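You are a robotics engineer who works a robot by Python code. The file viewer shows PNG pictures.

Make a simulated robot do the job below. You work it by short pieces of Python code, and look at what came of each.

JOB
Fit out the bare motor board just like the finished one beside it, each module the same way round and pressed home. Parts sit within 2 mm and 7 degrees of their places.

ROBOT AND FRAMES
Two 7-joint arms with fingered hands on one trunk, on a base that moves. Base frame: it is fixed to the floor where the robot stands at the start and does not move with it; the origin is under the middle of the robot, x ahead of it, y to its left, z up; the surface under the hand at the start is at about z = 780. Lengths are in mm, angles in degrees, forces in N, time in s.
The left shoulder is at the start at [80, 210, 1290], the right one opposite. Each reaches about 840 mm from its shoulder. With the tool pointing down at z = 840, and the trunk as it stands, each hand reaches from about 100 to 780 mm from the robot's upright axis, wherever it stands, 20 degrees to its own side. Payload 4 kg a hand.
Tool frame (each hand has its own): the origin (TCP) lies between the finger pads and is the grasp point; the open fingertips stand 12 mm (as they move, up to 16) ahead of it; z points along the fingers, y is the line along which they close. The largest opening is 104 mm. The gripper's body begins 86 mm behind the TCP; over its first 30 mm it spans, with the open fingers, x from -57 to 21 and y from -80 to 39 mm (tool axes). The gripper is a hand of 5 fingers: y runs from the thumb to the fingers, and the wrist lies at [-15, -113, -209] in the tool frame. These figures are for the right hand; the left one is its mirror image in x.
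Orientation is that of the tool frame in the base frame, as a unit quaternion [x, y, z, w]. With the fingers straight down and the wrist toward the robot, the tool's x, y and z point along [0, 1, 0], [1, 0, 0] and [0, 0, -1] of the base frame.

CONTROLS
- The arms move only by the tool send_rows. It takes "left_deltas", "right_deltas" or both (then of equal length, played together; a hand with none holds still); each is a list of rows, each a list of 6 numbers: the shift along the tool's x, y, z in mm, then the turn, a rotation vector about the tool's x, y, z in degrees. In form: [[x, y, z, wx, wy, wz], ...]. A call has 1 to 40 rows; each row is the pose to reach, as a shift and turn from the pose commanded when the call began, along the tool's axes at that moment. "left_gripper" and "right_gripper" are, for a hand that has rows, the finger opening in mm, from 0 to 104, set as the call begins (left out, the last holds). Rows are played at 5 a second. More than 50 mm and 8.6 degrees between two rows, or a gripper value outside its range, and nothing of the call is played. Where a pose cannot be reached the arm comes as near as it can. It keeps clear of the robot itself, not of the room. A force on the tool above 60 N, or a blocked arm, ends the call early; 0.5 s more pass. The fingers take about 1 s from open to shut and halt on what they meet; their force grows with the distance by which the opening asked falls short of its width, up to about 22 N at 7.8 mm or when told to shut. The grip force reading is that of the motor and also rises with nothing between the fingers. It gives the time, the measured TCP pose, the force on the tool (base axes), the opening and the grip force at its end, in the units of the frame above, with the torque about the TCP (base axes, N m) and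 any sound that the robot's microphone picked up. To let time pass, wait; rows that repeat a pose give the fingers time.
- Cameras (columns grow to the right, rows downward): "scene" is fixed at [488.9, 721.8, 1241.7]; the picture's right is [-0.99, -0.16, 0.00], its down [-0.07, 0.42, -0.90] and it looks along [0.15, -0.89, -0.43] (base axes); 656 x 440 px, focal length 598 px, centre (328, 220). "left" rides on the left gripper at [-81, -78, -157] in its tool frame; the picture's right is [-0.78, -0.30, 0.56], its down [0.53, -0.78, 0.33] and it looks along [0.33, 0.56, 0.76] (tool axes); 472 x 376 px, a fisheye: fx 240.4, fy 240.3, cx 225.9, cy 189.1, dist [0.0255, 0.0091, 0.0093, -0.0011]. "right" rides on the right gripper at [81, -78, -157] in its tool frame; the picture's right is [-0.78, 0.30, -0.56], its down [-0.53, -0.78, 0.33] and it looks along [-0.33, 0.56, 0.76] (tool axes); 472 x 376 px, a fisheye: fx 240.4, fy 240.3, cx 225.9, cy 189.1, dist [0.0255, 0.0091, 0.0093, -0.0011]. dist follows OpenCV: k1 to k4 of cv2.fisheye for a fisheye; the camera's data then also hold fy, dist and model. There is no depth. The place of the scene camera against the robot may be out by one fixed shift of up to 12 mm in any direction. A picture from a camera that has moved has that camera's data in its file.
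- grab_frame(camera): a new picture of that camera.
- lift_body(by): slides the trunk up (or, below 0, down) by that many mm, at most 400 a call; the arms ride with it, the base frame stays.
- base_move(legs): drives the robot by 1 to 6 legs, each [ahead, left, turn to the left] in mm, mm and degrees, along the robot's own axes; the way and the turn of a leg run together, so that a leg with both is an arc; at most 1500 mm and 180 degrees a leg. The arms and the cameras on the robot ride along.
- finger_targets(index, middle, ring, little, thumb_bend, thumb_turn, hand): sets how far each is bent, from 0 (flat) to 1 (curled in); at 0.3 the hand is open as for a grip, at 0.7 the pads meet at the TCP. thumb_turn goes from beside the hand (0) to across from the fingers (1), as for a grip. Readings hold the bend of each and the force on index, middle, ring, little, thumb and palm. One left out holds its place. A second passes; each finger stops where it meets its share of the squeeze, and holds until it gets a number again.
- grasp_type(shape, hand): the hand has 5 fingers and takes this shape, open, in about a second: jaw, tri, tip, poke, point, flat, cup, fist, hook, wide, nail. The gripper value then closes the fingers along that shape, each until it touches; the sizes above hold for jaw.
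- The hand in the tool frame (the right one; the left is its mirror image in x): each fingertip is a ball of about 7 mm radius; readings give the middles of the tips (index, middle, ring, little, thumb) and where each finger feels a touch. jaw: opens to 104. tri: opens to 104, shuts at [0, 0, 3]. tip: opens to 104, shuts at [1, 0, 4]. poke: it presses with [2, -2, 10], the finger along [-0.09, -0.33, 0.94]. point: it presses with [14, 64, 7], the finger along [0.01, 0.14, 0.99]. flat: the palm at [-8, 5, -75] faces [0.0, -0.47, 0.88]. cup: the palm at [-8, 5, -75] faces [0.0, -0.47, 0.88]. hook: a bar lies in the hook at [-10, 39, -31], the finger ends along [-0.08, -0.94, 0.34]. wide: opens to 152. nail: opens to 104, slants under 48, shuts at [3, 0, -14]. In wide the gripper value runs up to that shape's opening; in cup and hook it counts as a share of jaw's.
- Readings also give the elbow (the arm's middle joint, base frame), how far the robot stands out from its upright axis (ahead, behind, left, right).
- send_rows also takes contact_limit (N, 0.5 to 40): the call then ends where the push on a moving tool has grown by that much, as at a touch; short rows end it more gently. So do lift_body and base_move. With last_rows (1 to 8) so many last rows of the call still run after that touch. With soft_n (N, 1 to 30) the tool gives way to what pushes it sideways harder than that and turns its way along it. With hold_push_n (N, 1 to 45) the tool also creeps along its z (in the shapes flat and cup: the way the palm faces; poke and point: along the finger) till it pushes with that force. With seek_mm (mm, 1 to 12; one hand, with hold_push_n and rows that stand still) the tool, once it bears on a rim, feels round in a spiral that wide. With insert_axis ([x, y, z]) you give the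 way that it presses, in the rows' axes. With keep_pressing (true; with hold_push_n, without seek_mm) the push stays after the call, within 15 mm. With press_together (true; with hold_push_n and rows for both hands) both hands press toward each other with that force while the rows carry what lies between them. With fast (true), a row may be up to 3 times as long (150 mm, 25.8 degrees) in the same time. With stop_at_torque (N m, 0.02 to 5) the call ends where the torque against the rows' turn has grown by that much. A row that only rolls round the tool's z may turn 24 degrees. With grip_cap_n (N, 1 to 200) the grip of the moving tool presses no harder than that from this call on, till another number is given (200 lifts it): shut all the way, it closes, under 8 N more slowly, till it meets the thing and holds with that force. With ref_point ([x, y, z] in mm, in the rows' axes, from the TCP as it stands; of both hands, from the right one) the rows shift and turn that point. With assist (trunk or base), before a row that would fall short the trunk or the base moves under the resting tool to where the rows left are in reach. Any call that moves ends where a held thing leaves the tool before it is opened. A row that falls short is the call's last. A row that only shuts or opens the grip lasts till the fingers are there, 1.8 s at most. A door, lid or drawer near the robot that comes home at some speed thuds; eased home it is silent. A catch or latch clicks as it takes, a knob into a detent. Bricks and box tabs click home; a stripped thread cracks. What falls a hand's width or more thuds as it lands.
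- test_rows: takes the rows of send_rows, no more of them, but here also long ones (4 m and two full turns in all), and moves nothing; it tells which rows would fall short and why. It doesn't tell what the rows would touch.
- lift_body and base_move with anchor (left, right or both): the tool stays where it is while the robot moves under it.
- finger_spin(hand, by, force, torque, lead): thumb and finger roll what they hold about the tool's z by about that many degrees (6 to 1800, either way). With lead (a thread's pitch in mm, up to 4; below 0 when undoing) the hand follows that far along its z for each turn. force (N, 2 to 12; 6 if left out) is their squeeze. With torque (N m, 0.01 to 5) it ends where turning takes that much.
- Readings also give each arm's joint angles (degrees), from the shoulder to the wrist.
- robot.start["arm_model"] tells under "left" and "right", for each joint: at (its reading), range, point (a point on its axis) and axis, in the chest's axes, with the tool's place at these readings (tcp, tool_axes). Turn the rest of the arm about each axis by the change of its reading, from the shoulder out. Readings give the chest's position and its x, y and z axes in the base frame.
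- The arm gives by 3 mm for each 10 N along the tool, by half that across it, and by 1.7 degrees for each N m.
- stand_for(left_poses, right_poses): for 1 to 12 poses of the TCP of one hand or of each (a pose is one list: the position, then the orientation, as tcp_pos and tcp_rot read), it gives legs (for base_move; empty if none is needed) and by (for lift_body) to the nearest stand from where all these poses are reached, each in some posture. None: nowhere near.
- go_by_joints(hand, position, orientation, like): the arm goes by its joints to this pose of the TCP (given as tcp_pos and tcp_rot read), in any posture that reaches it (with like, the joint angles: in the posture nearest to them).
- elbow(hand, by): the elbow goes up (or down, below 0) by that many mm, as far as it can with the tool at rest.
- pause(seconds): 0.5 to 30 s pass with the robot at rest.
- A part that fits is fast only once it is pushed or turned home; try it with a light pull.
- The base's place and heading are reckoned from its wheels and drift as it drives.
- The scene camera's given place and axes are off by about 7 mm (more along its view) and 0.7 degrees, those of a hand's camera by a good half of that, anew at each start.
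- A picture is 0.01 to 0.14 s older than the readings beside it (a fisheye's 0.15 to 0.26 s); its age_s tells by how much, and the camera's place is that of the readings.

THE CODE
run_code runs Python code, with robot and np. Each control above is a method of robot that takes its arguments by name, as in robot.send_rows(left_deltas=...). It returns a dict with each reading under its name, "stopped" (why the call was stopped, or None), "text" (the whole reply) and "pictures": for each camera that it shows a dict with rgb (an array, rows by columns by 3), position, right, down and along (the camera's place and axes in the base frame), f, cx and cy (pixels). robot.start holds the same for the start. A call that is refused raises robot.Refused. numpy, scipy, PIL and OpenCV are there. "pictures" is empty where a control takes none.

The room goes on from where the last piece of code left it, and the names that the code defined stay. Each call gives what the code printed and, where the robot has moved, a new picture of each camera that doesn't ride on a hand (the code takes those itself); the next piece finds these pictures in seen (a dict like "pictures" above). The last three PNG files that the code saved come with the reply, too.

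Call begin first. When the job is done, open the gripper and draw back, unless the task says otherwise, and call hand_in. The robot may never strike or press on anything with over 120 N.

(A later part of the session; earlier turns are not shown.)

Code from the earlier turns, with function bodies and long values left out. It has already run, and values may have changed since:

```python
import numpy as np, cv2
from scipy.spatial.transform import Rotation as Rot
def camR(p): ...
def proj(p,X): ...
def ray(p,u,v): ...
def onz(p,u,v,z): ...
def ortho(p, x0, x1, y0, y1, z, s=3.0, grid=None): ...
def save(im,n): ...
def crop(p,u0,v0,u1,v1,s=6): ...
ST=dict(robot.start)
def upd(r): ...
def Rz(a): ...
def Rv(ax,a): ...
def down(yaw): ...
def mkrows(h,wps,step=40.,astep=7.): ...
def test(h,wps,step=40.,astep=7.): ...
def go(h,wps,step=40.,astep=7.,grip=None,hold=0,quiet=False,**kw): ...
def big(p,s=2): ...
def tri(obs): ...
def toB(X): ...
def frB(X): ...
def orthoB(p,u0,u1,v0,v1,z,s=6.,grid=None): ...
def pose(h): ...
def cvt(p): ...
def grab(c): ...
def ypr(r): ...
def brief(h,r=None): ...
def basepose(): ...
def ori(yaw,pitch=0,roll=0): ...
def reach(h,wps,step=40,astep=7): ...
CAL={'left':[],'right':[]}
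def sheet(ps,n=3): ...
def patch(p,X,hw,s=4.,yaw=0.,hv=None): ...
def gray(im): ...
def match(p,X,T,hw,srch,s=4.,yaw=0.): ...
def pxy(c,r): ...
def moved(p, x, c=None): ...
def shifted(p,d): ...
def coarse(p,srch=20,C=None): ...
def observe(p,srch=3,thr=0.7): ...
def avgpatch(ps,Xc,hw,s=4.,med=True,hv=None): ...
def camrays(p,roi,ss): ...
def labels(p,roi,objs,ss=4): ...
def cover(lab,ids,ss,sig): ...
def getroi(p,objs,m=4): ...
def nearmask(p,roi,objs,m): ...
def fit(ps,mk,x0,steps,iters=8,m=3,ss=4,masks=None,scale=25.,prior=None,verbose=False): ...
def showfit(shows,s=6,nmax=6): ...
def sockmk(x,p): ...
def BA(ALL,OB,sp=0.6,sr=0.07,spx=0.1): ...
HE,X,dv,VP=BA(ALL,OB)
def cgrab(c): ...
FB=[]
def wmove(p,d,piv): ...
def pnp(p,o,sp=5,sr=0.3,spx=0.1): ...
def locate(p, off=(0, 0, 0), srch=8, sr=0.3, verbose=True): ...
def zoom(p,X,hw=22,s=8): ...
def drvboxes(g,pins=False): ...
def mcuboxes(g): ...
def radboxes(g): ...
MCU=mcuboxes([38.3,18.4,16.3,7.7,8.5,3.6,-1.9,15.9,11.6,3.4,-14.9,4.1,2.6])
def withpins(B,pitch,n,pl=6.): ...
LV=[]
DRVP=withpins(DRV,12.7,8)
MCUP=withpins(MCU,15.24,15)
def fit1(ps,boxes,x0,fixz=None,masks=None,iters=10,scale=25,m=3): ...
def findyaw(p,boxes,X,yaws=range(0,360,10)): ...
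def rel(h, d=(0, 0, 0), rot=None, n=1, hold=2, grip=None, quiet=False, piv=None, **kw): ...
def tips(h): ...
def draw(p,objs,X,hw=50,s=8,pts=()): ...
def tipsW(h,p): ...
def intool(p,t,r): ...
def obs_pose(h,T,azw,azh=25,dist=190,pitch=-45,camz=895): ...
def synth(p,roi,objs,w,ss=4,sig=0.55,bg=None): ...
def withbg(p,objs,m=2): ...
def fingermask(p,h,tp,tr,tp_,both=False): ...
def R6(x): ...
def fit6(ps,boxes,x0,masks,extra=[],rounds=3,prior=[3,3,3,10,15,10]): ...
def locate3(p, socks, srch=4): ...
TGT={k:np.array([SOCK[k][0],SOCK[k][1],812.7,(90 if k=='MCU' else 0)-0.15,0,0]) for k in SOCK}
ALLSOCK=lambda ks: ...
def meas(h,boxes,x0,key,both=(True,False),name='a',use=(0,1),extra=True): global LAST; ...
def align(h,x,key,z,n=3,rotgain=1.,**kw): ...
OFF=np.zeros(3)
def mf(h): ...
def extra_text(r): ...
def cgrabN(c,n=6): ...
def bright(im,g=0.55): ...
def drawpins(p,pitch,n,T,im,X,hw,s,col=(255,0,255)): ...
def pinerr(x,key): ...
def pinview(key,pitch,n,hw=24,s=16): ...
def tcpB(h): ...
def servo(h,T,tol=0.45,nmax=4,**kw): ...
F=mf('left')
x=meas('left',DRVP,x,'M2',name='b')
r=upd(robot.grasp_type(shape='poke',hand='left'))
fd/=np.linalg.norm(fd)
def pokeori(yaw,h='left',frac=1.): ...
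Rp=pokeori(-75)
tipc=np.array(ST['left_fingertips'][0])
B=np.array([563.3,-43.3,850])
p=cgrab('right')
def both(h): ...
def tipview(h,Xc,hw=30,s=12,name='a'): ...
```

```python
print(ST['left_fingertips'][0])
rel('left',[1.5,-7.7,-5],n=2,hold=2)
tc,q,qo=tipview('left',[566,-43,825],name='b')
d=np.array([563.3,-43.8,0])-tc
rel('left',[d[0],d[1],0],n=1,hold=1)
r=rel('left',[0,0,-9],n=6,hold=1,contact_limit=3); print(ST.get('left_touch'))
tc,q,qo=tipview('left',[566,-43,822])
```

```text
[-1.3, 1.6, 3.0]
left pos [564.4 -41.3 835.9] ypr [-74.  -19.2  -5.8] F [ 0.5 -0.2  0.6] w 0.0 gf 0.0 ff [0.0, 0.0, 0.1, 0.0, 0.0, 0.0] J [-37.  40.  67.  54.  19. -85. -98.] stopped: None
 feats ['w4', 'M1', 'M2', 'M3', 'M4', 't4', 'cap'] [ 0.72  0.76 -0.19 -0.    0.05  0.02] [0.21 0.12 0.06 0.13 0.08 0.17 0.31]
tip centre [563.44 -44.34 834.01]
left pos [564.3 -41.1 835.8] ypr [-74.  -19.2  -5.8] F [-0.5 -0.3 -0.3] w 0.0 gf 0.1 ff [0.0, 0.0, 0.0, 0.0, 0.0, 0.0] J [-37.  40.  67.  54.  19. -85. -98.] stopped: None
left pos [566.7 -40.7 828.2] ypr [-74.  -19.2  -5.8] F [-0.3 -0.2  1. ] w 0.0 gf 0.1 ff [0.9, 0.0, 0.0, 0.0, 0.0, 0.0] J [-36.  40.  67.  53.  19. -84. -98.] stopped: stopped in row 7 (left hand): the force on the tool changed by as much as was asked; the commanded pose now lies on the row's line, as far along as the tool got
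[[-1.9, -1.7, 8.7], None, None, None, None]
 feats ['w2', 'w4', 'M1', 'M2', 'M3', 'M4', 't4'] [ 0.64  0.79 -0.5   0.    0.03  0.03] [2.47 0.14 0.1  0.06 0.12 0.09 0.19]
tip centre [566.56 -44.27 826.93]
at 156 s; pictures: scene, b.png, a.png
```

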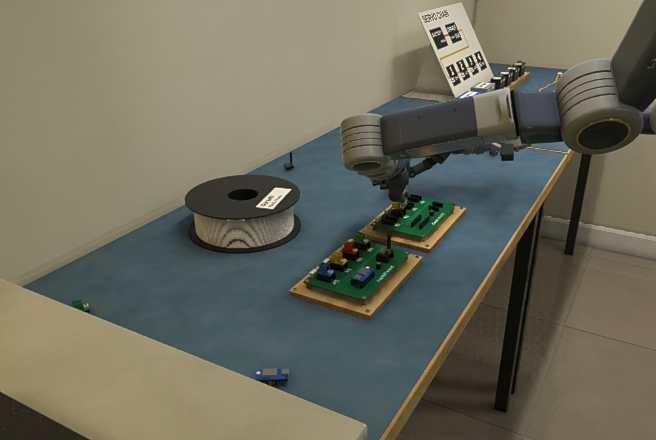

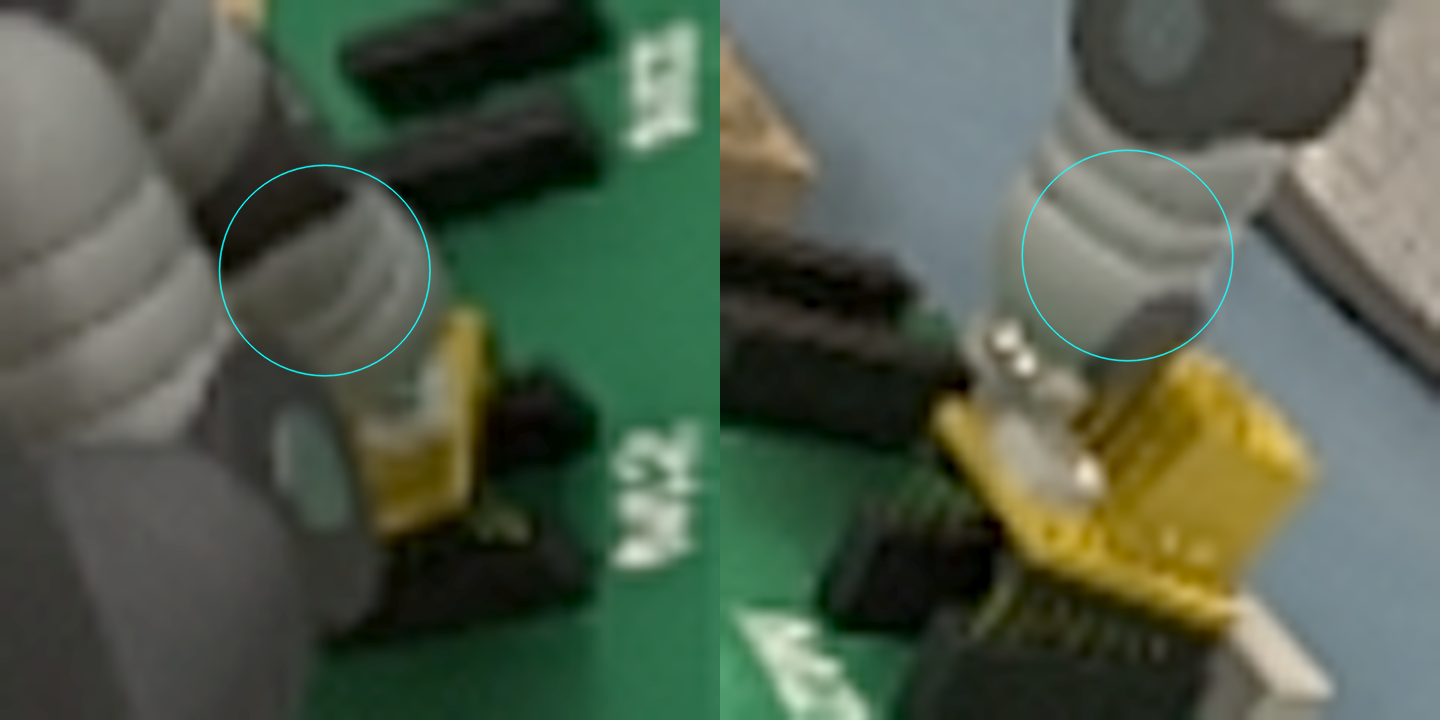

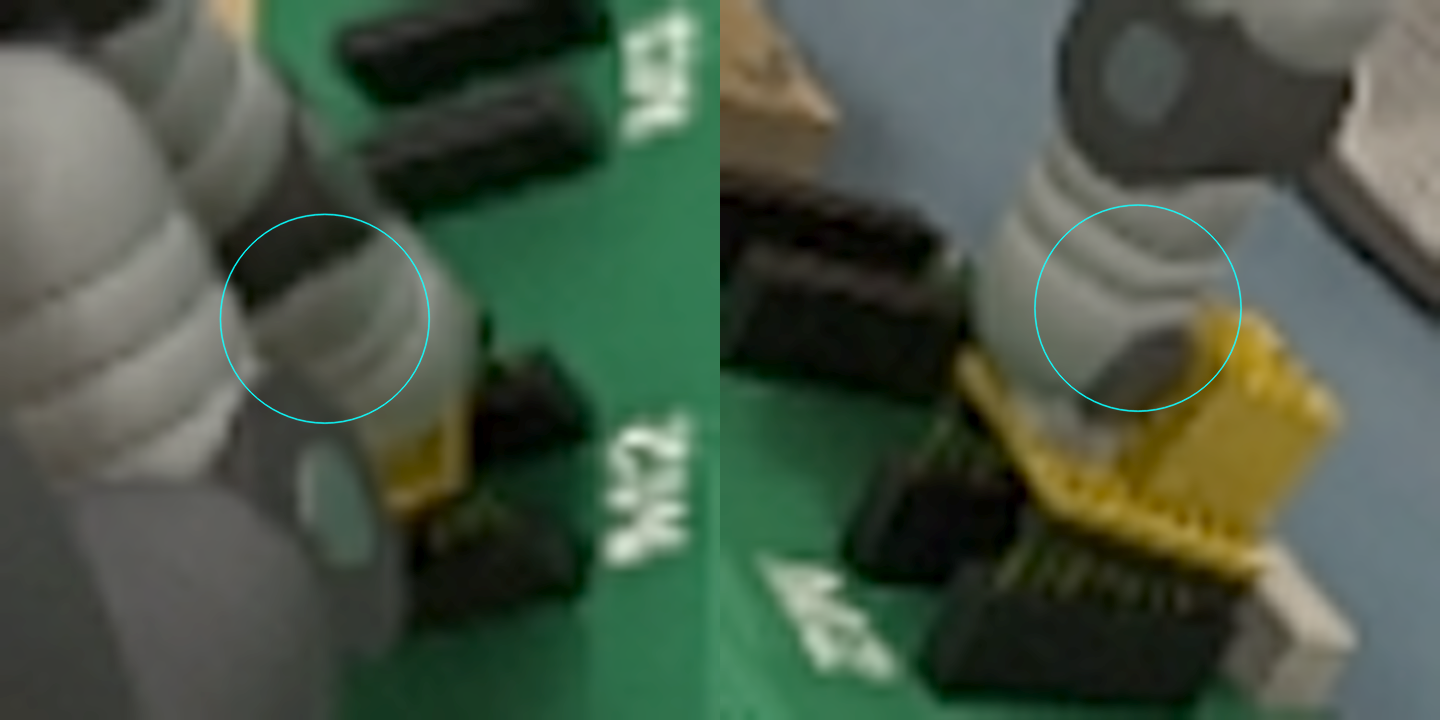

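```python
def pushsteps(h,fmax,n=6,dz=2.,lat=(0,0),gain=0.2):
    for i in range(n):
        F=mf(h)
        r=rel(h,[lat[0]+F[0]*gain,lat[1]+F[1]*gain,-dz],n=1,hold=2,quiet=True)
        print(pose(h)[0].round(1),mf(h),ST[h+'_finger forces'],extra_text(r))
        if mf(h)[2]>fmax: break
pushsteps('left',11,6,lat=(-0.5,0))
tc,q,qo=tipview('left',[568,-43,818])
```

```text
[564.9 -41.1 827.6] [-0.2 -0.4  3. ] [2.9, 0.0, 0.1, 0.0, 0.0, 0.0] []
[564.5 -41.4 828.5] [-1.6 -0.1  6.7] [8.0, 0.0, 0.1, 0.0, 0.0, 0.0] []
[562.3 -40.2 825.9] [-3.3 -1.1 10. ] [11.2, 0.0, 0.1, 0.0, 0.0, 0.0] []
[562.5 -39.8 823.9] [-1.9  0.2 10.1] [9.9, 0.0, 0.0, 0.1, 0.1, 0.0] []
[562.5 -40.7 823.3] [ 0.6  0.6 10.3] [12.4, 0.0, 0.1, 0.1, 0.0, 0.0] ['heard: snap']
[562.7 -39.8 822.7] [ 1.2  0.2 14.1] [14.5, 0.0, 0.1, 0.0, 0.1, 0.0] []
 feats ['w4', 'M1', 'M2', 'M3', 'M4', 't4', 'cap'] [ 0.63  0.89 -0.13 -0.01  0.02  0.03] [0.11 0.05 0.09 0.14 0.09 0.14 0.32]
tip centre [561.16 -41.92 820.56]
at 161 s; pictures: scene, a.png
```

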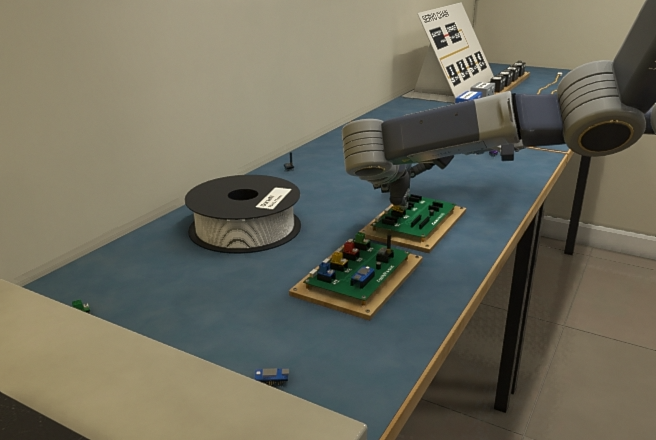

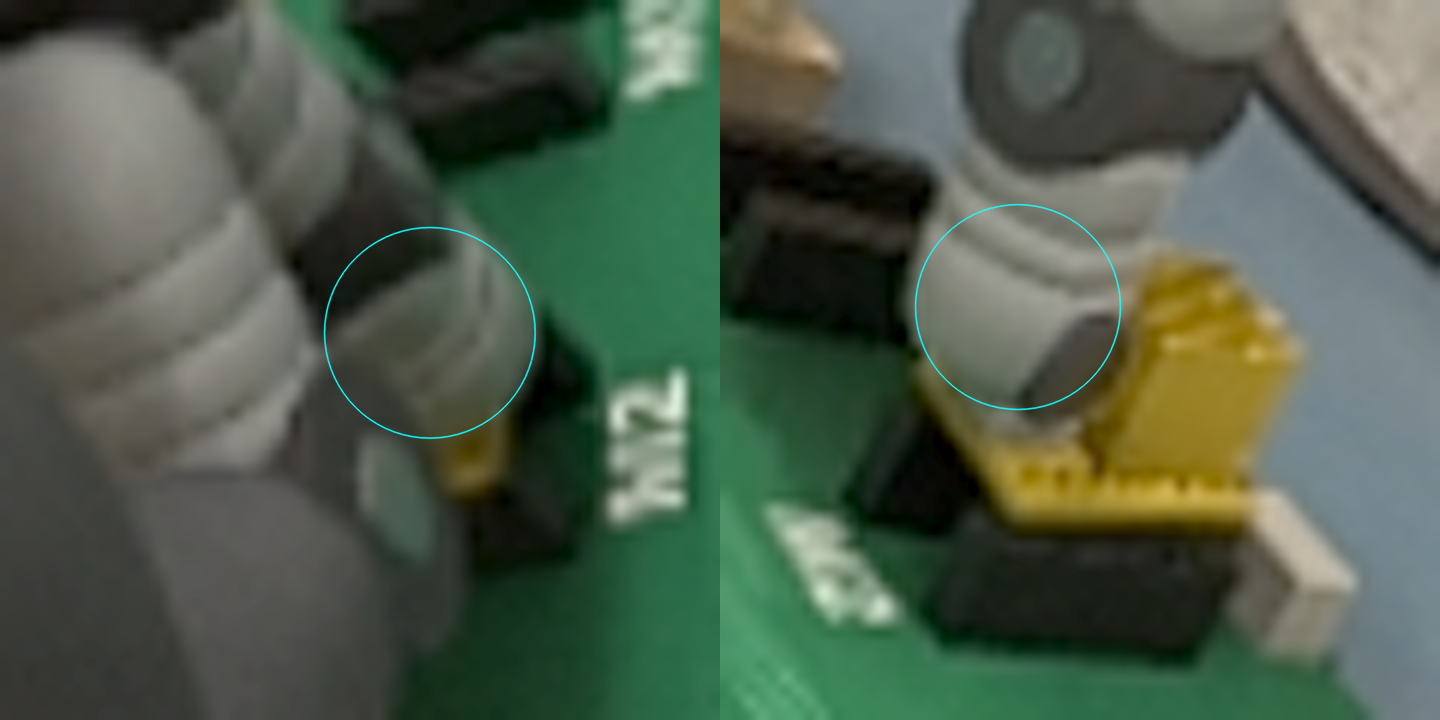

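```python
rel('left',[0,0,40],n=4,hold=2)
tp,tr,q,qo=both('left')
x,sd,rms,sh=fit6([q,qo],DRVP,TGT['M2']+[0,0,.5,0,-3,0],None,extra=ALLSOCK(['M2'])); print((x-TGT['M2']).round(2),rms)
save(showfit(sh,10),'a')
```

```text
left pos [562.6 -39.7 854.6] ypr [-74.  -19.2  -5.8] F [ 0.3  0.2 -0.4] w 0.0 gf 0.0 ff [0.0, 0.0, 0.1, 0.1, 0.0, 0.0] J [-39.  39.  66.  59.  20. -88. -94.] stopped: None
 feats ['w4', 'M1', 'M2', 'M3', 'M4', 't4', 'cap'] [ 0.59  0.84 -0.07 -0.02  0.02  0.04] [0.15 0.07 0.08 0.07 0.07 0.13 0.11]
[-0.41 -0.42  0.58 -0.41 -3.45  0.7 ] 9.192594720374677
at 162 s; pictures: scene, a.png
```

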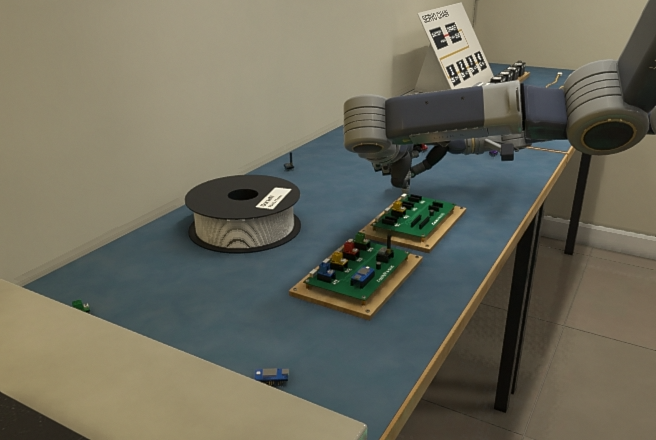

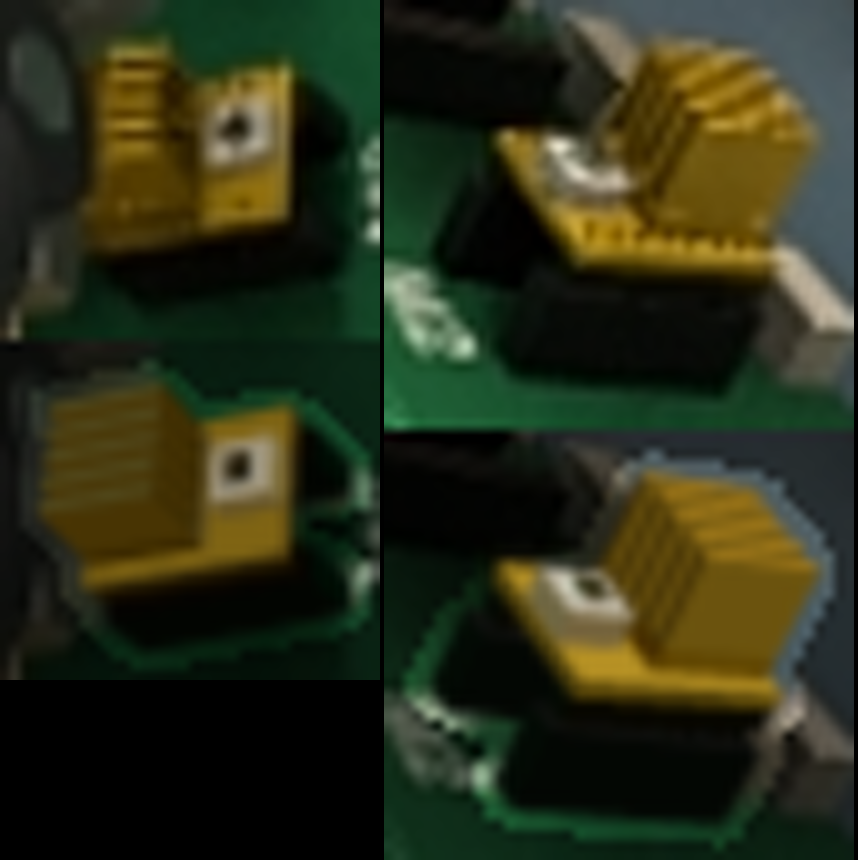

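```python
PT={'left':np.array([-1.9,-1.7,9.5]),'right':np.array([1.9,-1.7,9.5])}
def poketo(h,P_,n=2):
    for i in range(n):
        tp,q,p=tcpB(h); d=np.array(P_)-(tp+p['tr'].apply(PT[h])); print('  poke err',d.round(2))
        if abs(d[:2]).max()<0.8 and abs(d[2])<1.5: break
        rel(h,d,n=int(np.linalg.norm(d)//15+1),hold=2,quiet=True)
poketo('left',[574.8,-43.3,829],3)
r=rel('left',[0,0,-8],n=5,hold=1,contact_limit=3); print(ST.get('left_touch'))
pushsteps('left',16,7,lat=(0,0))
tc,q,qo=tipview('left',[572,-43,820],name='b')
rel('left',[-5,0,45],n=4,hold=2)
tp,tr,q,qo=both('left')
x,sd,rms,sh=fit6([q,qo],DRVP,TGT['M2']+[0,0,.2,0,-1,0],None,extra=ALLSOCK(['M2'])); print((x-TGT['M2']).round(2),rms)
save(showfit(sh,10),'a')
```

```text
poke err [ 14.24  -1.3  -17.42]
  poke err [ 0.01  1.09 -0.45]
  poke err [-0.91  1.05 -1.5 ]
left pos [576.2 -40.  831.7] ypr [-74.  -19.2  -5.8] F [-0.1  0.4  0.6] w 0.0 gf 0.2 ff [0.7, 0.0, 0.0, 0.1, 0.1, 0.0] J [-34.  41.  65.  51.  19. -84. -98.] stopped: stopped in row 5 (left hand): the force on the tool changed by as much as was asked; the commanded pose now lies on the row's line, as far along as the tool got
[[-1.9, -2.5, 8.4], None, None, None, None]
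[576.1 -39.7 831.3] [0.2 1.1 4.9] [5.1, 0.1, 0.0, 0.0, 0.0, 0.0] []
[575.5 -40.6 833.2] [-2.1  0.5  8.9] [9.5, 0.0, 0.0, 0.0, 0.0, 0.0] []
[575.3 -40.9 833.1] [-1.7  1.1 11.1] [11.0, 0.0, 0.0, 0.1, 0.0, 0.1] []
[575.  -40.5 832.9] [-1.8  0.6 14.7] [14.9, 0.0, 0.0, 0.1, 0.1, 0.0] []
[575.1 -40.6 832.9] [-1.7  0.6 18.6] [18.5, 0.0, 0.1, 0.0, 0.0, 0.0] []
 feats ['w4', 'M1', 'M2', 'M3', 'M4', 't4', 'cap'] [ 2.07  1.15  0.69 -0.05  0.03 -0.  ] [0.07 0.03 0.08 0.07 0.03 0.21 0.26]
tip centre [574.23 -43.08 832.19]
left pos [568.1 -40.5 867.3] ypr [-74.  -19.2  -5.8] F [-0.1 -0.6 -0.3] w 0.0 gf 0.1 ff [0.0, 0.0, 0.0, 0.0, 0.1, 0.0] J [-38.  40.  64.  60.  20. -88. -93.] stopped: None
 feats ['w4', 'M1', 'M2', 'M3', 'M4', 't4', 'cap'] [ 0.19  0.97  0.72 -0.02  0.05 -0.02] [0.06 0.02 0.15 0.03 0.11 0.11 0.15]
[ 0.26 -0.54  0.3  -0.4   0.05  1.66] 9.4887622807705
at 172 s; pictures: scene, b.png, a.png
```

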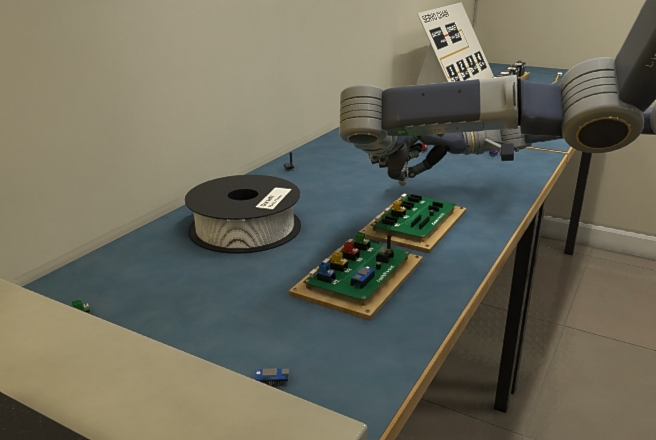

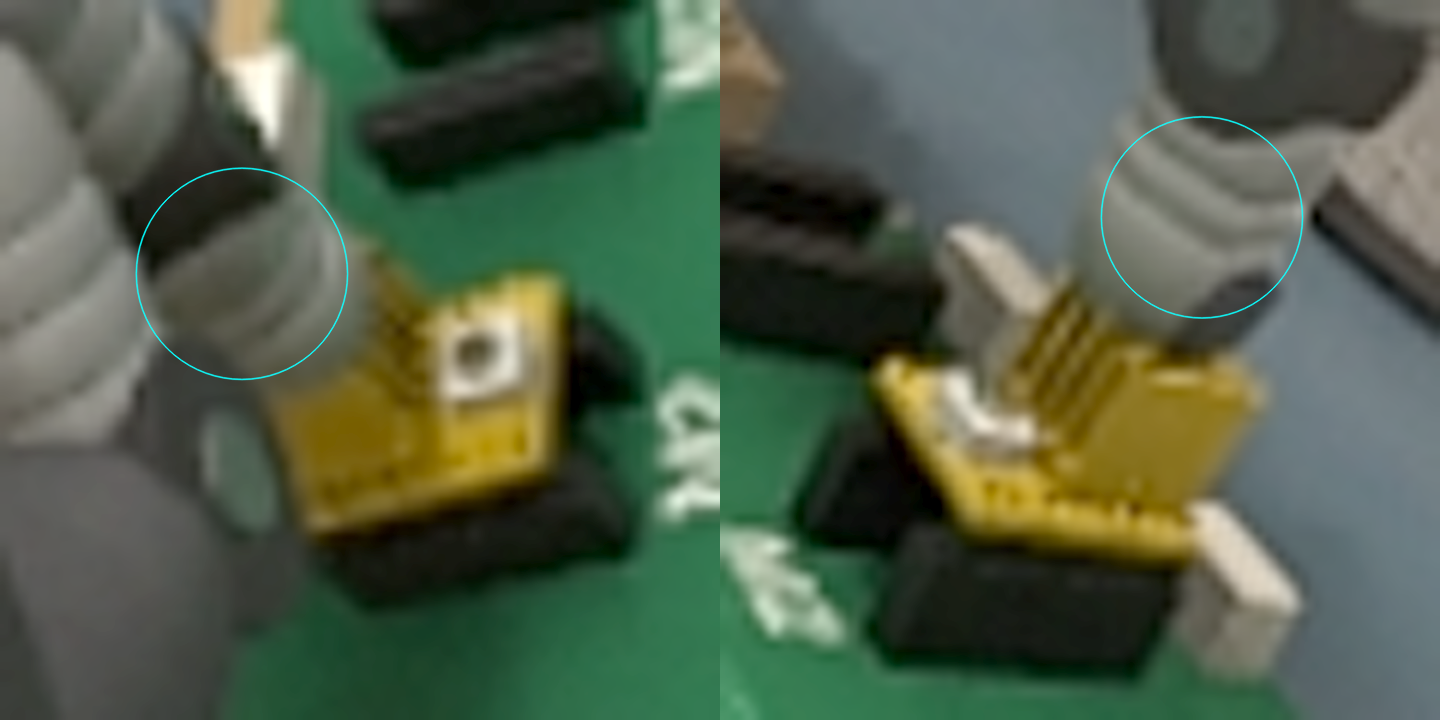

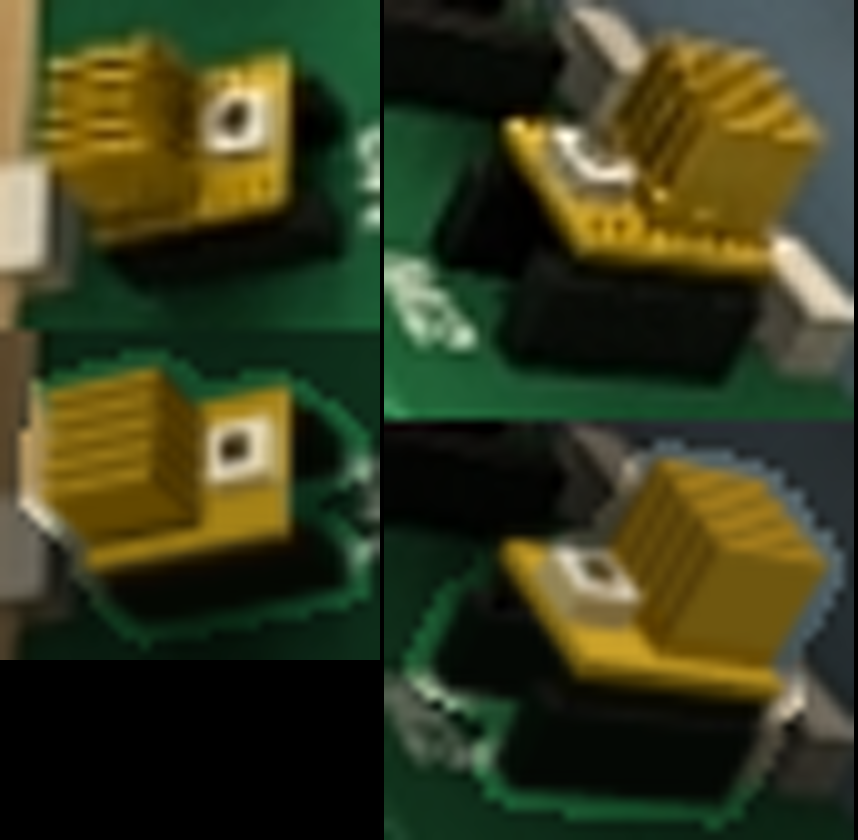

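```python
go('left',[([560,-20,920],ori(-70)),([520,200,930],ori(-50))])
r=upd(robot.grasp_type(shape='tri',hand='left'))
go('left',[([520,330,900],ori(-58))],grip=32,hold=3,grip_cap_n=6)
print(ST['left_fingertips'],ST['left_elbow'])
p=cgrab('left'); save(big(p),'a')
x,sd,rms,sh=fit1([p],MCUP,[527,414,-148],fixz=789.8); print(x.round(2),rms); save(showfit(sh,8),'b'); XM=x
print(reach('left',[([x[0],x[1],860],ori(-58)),([x[0],x[1],792],ori(-58))]))
```

```text
left pos [519.1 201.3 928.2] ypr [-50.   -0.2  -0. ] F [-0.  -0.2 -0.5] w 0.0 gf 0.0 ff [0.1, 0.1, 0.0, 0.1, 0.0, 0.0] J [ -28.   34.   66.   94.    6. -106.  -84.] stopped: None
left pos [524.4 330.1 901.1] ypr [-58.    0.1   0. ] F [-0.9 -1.2 -0.6] w 30.4 gf 0.0 ff [0.1, 0.0, 0.0, 0.0, 0.0, 0.0] J [   4.   42.   57.   72.    1. -110. -107.] stopped: None
[[-9.6, 22.7, 4.4], [8.3, 22.6, 3.8], [25.1, -6.7, -55.0], [36.8, -7.9, -62.0], [0.5, -23.7, 3.0]] [366.2, 55.1, 1059.8]
[ 526.99  414.38 -147.37] 4.6382807575098335
(True, 'every row is in reach\nleft fingertips at the last pose, as now bent (base frame): [[632.0, 177.0, 789.0], [650.0, 181.0, 789.0], [660.0, 213.0, 848.0], [671.0, 216.0, 855.0], [632.0, 225.0, 790.0]]')
at 177 s; pictures: scene, a.png, b.png
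```

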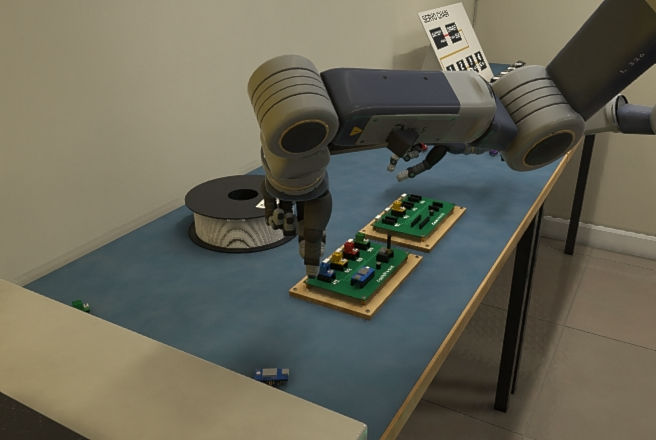

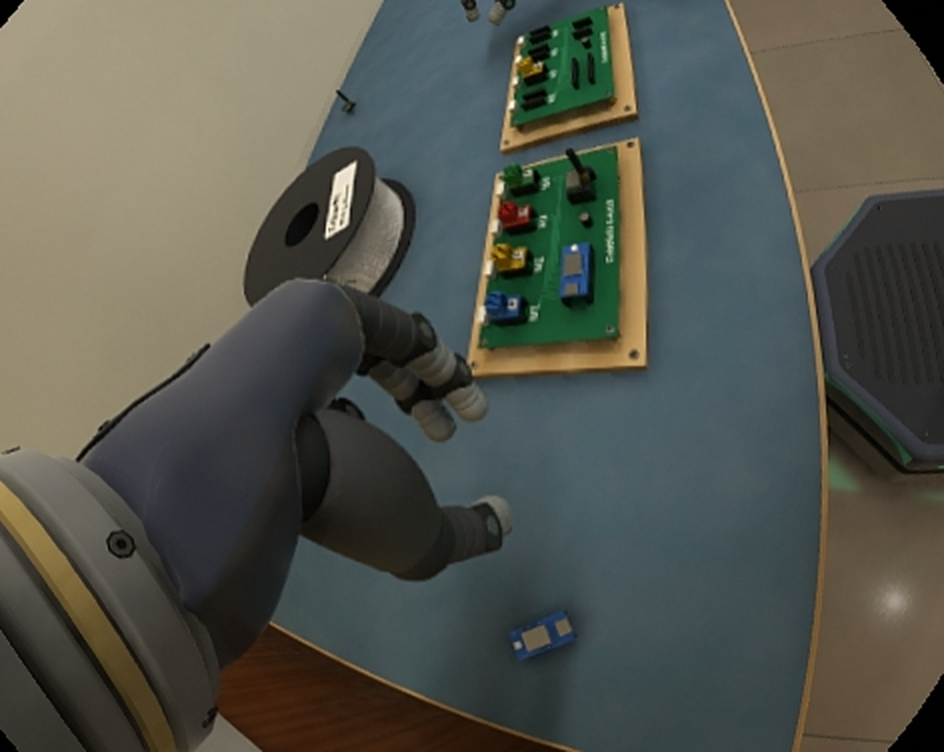

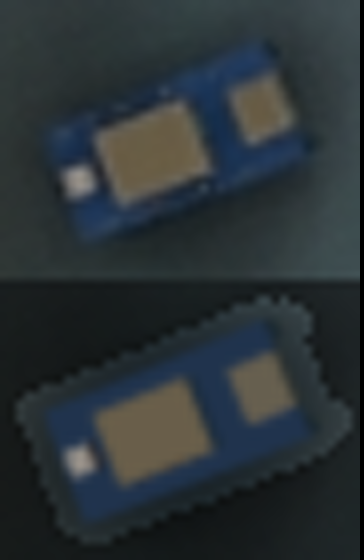

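```python
Rg=ori(XM[2]+90)
go('left',[([XM[0],XM[1],870],Rg)],hold=1)
go('left',[([XM[0],XM[1],815],Rg)],hold=2,contact_limit=4)
def tips3(h,p): return [(p['tp']+p['tr'].apply(t),7) for t in np.array(ST[h+'_fingertips'])[[0,1,4]]]
p=cgrab('left'); ms=[fingermask(p,'left',p['tp'],p['tr'],tips('left'),True)]
x,sd,rms,sh=fit1([p],MCUP,XM,fixz=789.8,masks=ms); print(x.round(2),rms)
save(bright(draw(p,[(MCU[:1],np.array([*x[:2],789.8]),Rz(x[2]))],p['tp'],55,8,tips3('left',p)),.7),'a')
print(intool(p,np.array([*x[:2],789.8]),Rz(x[2]))[0])
```

```text
left pos [524.8 413.6 871.3] ypr [-57.1   0.   -0.1] F [-1.5  0.3 -0.1] w 30.4 gf 0.0 ff [0.0, 0.1, 0.0, 0.0, 0.0, 0.1] J [  22.   49.   52.   51.   -3. -103. -114.] stopped: None
left pos [528.2 412.5 814.7] ypr [-57.6   0.1  -0.1] F [-0.4  0.  -0.3] w 30.4 gf 0.1 ff [0.0, 0.1, 0.0, 0.0, 0.1, 0.0] J [  26.   48.   52.   39.   -4.  -93. -118.] stopped: None
[ 528.58  418.05 -146.16] 6.066848393441558
[ 3.34346515 -4.38589888 24.90374923]
at 181 s; pictures: scene, a.png
```

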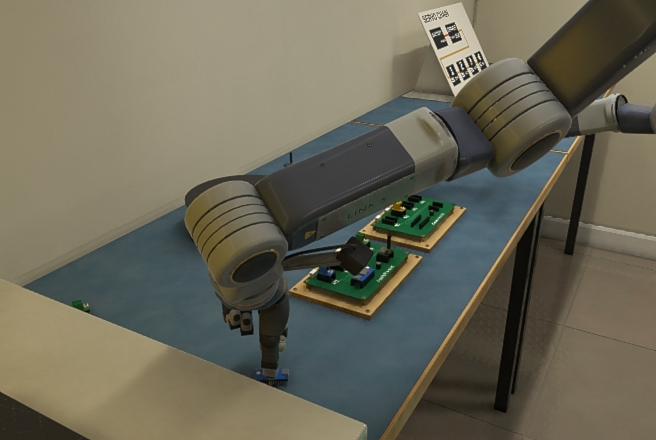

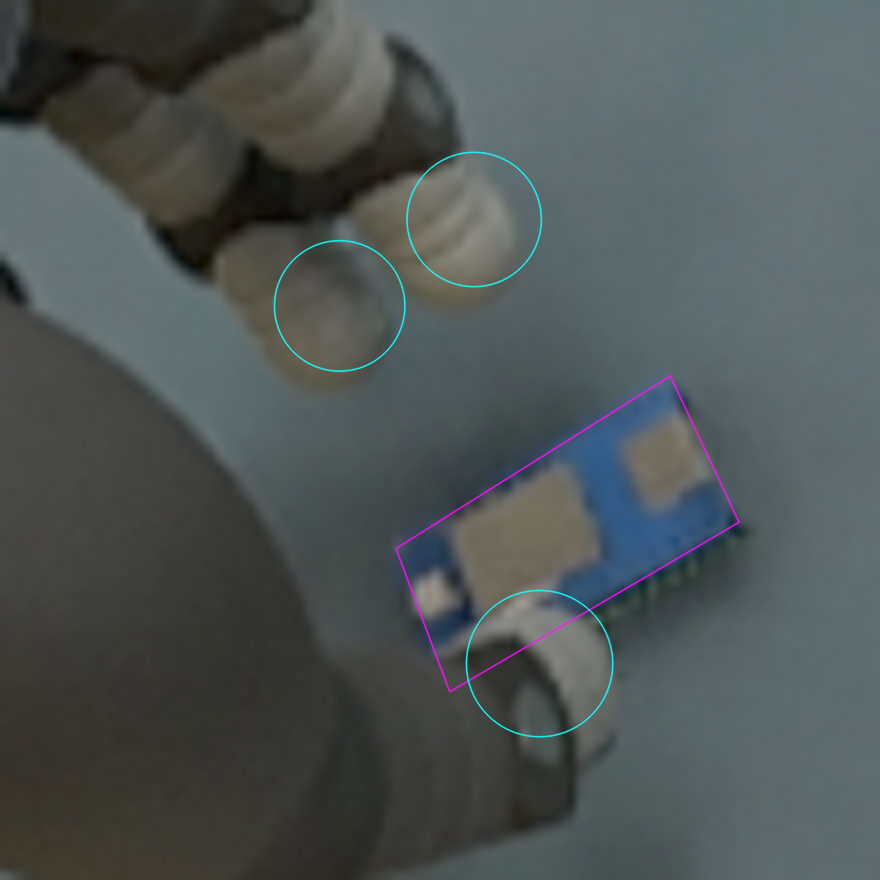

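```python
r=upd(robot.pause(seconds=0.6)); brief('left'); print(ST['left_fingertips'])
p=cgrab('left'); ms=[fingermask(p,'left',p['tp'],p['tr'],tips('left'),True)]
x,sd,rms,sh=fit1([p],MCUP,x,fixz=789.8,masks=ms); print(x.round(2),rms)
print(intool(p,np.array([*x[:2],789.8]),Rz(x[2]))[0])
x4,sd,rms,sh=fit1([p],MCUP,[x[0],x[1],789.8,x[2]],masks=ms); print(x4.round(2),sd.round(2),rms)
q=locate(p,off=(0,-220,0)); print(p['tp'],p['position'],p['tr'].inv().apply(p['position']-p['tp']))
save(big(p),'a')
```

```text
left pos [528.2 412.5 814.9] ypr [-57.6   0.1  -0.1] F [0.7 0.2 0.4] w 30.4 gf 0.0 ff [0.0, 0.0, 0.0, 0.1, 0.0, 0.0] J [  26.   48.   52.   39.   -4.  -93. -118.] stopped: None
[[-9.6, 22.7, 4.4], [8.3, 22.6, 3.8], [25.1, -6.7, -55.0], [36.8, -7.9, -62.0], [0.5, -23.7, 3.0]]
[ 529.    418.44 -145.77] 5.294260680033809
[ 3.91049476 -4.49696234 25.10298132]
[ 529.39  418.36  789.1  -145.73] [0.36 0.11 0.59 0.27] 5.318861827774103
locate n 11 corr [  -1.15 -220.1     1.01   -0.      0.17   -0.05] err 0.07 0.26
[528.17844645 412.52900348 814.9       ] [423.62805684 439.1069725  970.80508602] [ -74.30321362  -78.81098469 -155.60022297]
at 182 s; pictures: scene, a.png
```

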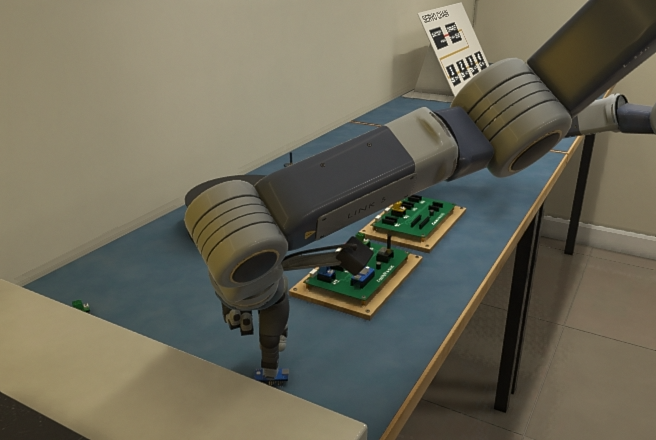

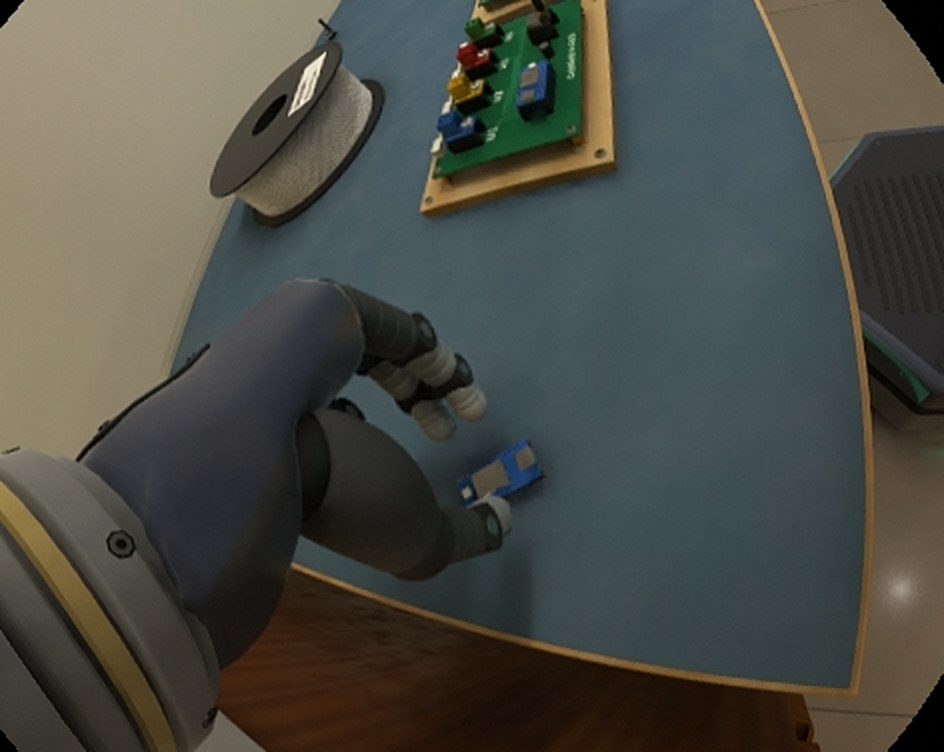

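```python
for h in('left','right'):
    D=np.array([p['tr'].inv().apply(p['position']-p['tp']) for p in CAL[h]]); print(h,D.mean(0).round(2),D.std(0).round(2))
    A=np.array([(p['tr'].inv()*Rot.from_matrix(camR(p))).as_rotvec() for p in CAL[h]]); print(np.degrees(A.mean(0)).round(2),np.degrees(A.std(0)).round(3))
for i in range(2):
    rr=robot.grab_frame(camera='left'); p=cvt(rr['pictures']['left']); tp,tr=pose('left')
    print(tr.inv().apply(p['position']-tp),rr['text'],rr['taken'])
print([ (p['tr'].inv().apply(p['position']-p['tp'])).round(1) for p in FB+LV])
```

```text
left [ -80.76  -77.67 -158.33] [1.   0.97 0.92]
[ -38.6   -38.54 -143.59] [0.112 0.09  0.089]
right [  81.57  -78.14 -156.79] [0.55 0.95 0.97]
[-38.61  38.5  143.6 ] [0.164 0.101 0.113]
[ -79.33498082  -80.14487566 -157.48323633] taken 
[ -79.33498082  -80.14487566 -157.48323633] taken 
[array([ -75.1,  -76.5, -154. ]), array([ -75. ,  -76.8, -155. ]), array([ -75.4,  -75.5, -155.3]), array([ -75. ,  -76.9, -154.7]), array([ -76.2,  -75.5, -153.7]), array([ -75.9,  -77.1, -156.5]), array([ -75.6,  -76.3, -153.9]), array([ -76.4,  -76.5, -155.3])]
at 182 s; pictures: none, as the robot has not moved
```

```python
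NOM={'left':np.array([-80.8,-77.8,-157.2]),'right':np.array([81.0,-77.9,-157.1])}
RTC={h:Rot.concatenate([p['tr'].inv()*Rot.from_matrix(camR(p)) for p in CAL[h]]).mean() for h in NOM}
RTC2={h:RTC[h]*Rot.from_rotvec(np.radians(HE[h][3:])) for h in NOM}
POS2={h:NOM[h]+RTC[h].apply(HE[h][:3]) for h in NOM}; print(POS2)
def settool(q):
    h=q['cam']; q['tr']=Rot.from_matrix(camR(q))*RTC2[h].inv(); q['tp']=q['position']-q['tr'].apply(POS2[h]); return q
def cgrab(c):
    p=grab(c); return settool(moved(p,HE[c])) if c in HE else p
def tcpB(h):
    p=cgrab(h); q=settool(locate(p,off=OFF,sr=0.07,verbose=False)); return q['tp'],q,q
def meas(h,boxes,x0,key,both=(True,False),name='a',use=(0,1),extra=True,prior=[3,3,3,10,15,10]):
    o='right' if h=='left' else 'left'
    ql=settool(locate(cgrab(h),off=OFF,sr=0.07)); qr=locate3(shifted(cgrab(o),OFF),[])
    qs=[ql,qr]; ms=[fingermask(q,h,ql['tp'],ql['tr'],tips(h),b) for q,b in zip(qs,both)]
    x,sd,rms,sh=fit6([qs[i] for i in use],boxes,x0,[ms[i] for i in use],extra=ALLSOCK([key]) if extra else [],prior=prior)
    print('module',x.round(2),'err',(x-TGT[key]).round(2),'pins',pinerr(x,key),'rms',round(rms,1),'tcp',ql['tp'].round(2),'in tool',intool(ql,x[:3],R6(x))[0].round(2))
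    save(showfit(sh,9),name)
    global LAST; LAST=dict(qs=qs,tp=ql['tp'],tr=ql['tr'],x=x,ms=ms)
    return x
def look(h,boxes,x0,z=789.8,name='a',mask=True,three=False):
    p=cgrab(h); ms=[fingermask(p,h,p['tp'],p['tr'],tips(h),True)] if mask else None
    x,sd,rms,sh=fit1([p],boxes,x0,fixz=z,masks=ms)
    t=np.array([*x[:2],z]); it=intool(p,t,Rz(x[2]))[0]
    print('module',x.round(2),'rms',round(rms,1),'in tool',it.round(2),'rel yaw',round((x[2]-ypr(p['tr'])[0]+180)%360-180,1))
    save(bright(draw(p,[(boxes[:1],t,Rz(x[2]))],p['tp'],50,8,tips3(h,p) if three else tipsW(h,p)),.7),name)
    return x,it,p
x,it,p=look('left',MCUP,x,three=True)
d=p['tr'].apply(it-[-0.3,-0.5,14]); print(d)
rel('left',d,Rz(x[2]+90-ypr(p['tr'])[0]),n=2,hold=3)
x,it,p=look('left',MCUP,x,three=True)
```

```text
{'left': array([ -75.77278058,  -76.46623274, -155.30479147]), 'right': array([  79.96366926,  -76.29304934, -155.35373059])}
module [ 529.04  418.21 -146.85] rms 5.5 in tool [ 1.92 -2.01 25.61] rel yaw -89.3
[  1.05705746   2.48367468 -11.60930908]
left pos [529.5 416.8 802.9] ypr [-57.    0.1   0.1] F [0.3 0.4 0.8] w 30.4 gf 0.0 ff [0.0, 0.0, 0.1, 0.0, 0.1, 0.1] J [  28.   48.   52.   36.   -4.  -90. -118.] stopped: None
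module [ 528.    416.65 -147.36] rms 5.8 in tool [-0.43 -0.38 12.68] rel yaw -90.6
at 183 s; pictures: scene, a.png
```

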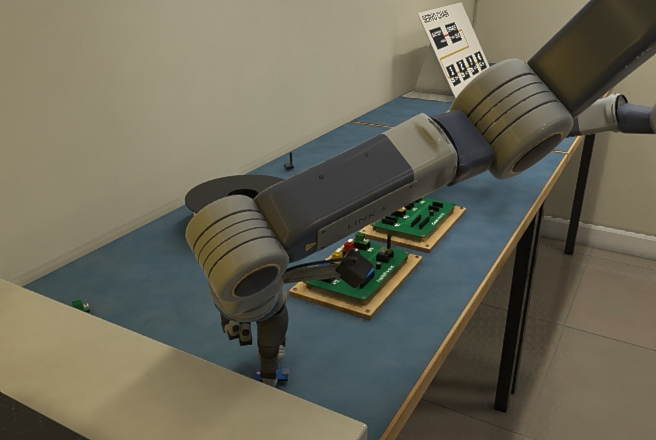

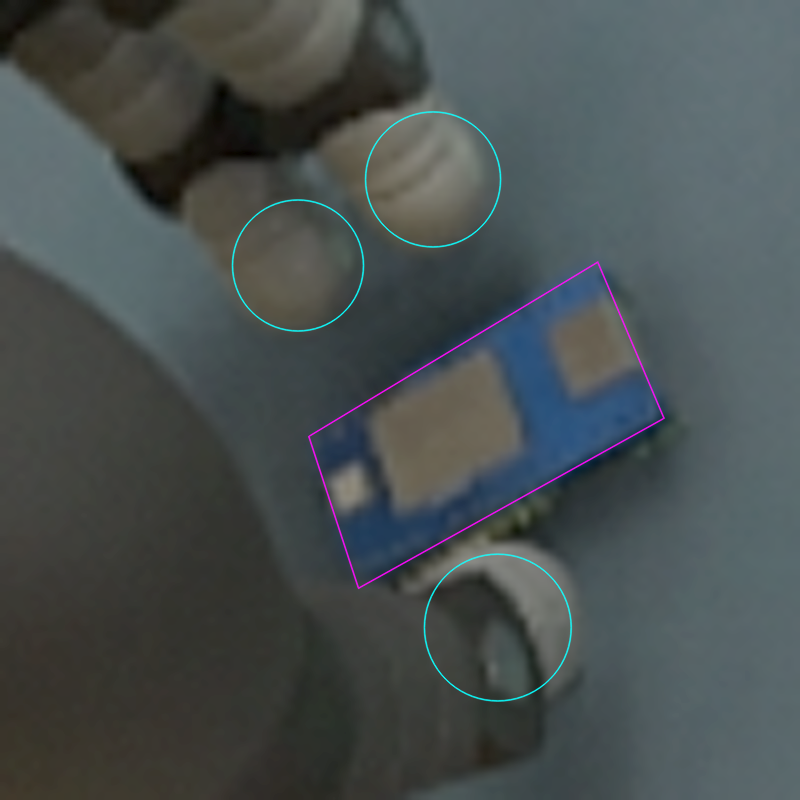

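```python
r=rel('left',[0,0,-13],n=9,hold=1,contact_limit=2); print(mf('left'),ST.get('left_touch'))
x,it,p=look('left',MCUP,x,three=True,name='b')
r=rel('left',[0,0,0.8],n=1,hold=1)
r=rel('left',[0,0,0],n=1,hold=8,grip=0,grip_cap_n=6); print(mf('left'),ST['left_fingertips'],ST.get('left_touch'))
x,it,p=look('left',MCUP,x,three=True,name='a')
```

```text
left pos [528.  417.6 792.5] ypr [-57.    0.1   0.1] F [0.3 0.  0.1] w 30.4 gf 0.0 ff [0.1, 0.0, 0.1, 0.0, 0.3, 0.0] J [  29.   48.   52.   33.   -4.  -88. -119.] stopped: stopped in row 9 (left hand): the force on the tool changed by as much as was asked; the commanded pose now lies on the row's line, as far along as the tool got
[ 0.2  0.1 -0. ] [[-1.0, 4.7, 9.9], None, None, None, None]
module [ 527.13  416.77 -147.55] rms 6.2 in tool [-1.09 -0.1   2.  ] rel yaw -90.6
left pos [528.4 416.1 792.6] ypr [-57.    0.1   0.1] F [ 0.1 -0.6 -0.6] w 30.4 gf 0.0 ff [0.0, 0.1, 0.0, 0.0, 0.0, 0.0] J [  29.   48.   52.   34.   -4.  -89. -119.] stopped: None
left pos [528.5 416.2 792.6] ypr [-57.    0.1   0.1] F [-0.4  0.1  0.5] w 14.1 gf 5.6 ff [3.1, 3.0, 0.1, 0.0, 6.2, 0.0] J [  29.   48.   52.   34.   -4.  -89. -119.] stopped: None
[ 0.1 -0.1  0. ] [[-8.8, 14.0, 4.5], [8.6, 15.1, 5.2], [24.8, -4.0, -65.6], [36.4, -5.3, -71.0], [-0.7, -15.8, 3.4]] [[-9.0, 9.4, 3.9], [7.6, 8.7, 3.9], None, None, [-0.3, -8.9, 2.9]]
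module [ 527.04  417.43 -146.59] rms 5.9 in tool [-0.08 -0.03  3.9 ] rel yaw -89.6
at 189 s; pictures: scene, b.png, a.png
```

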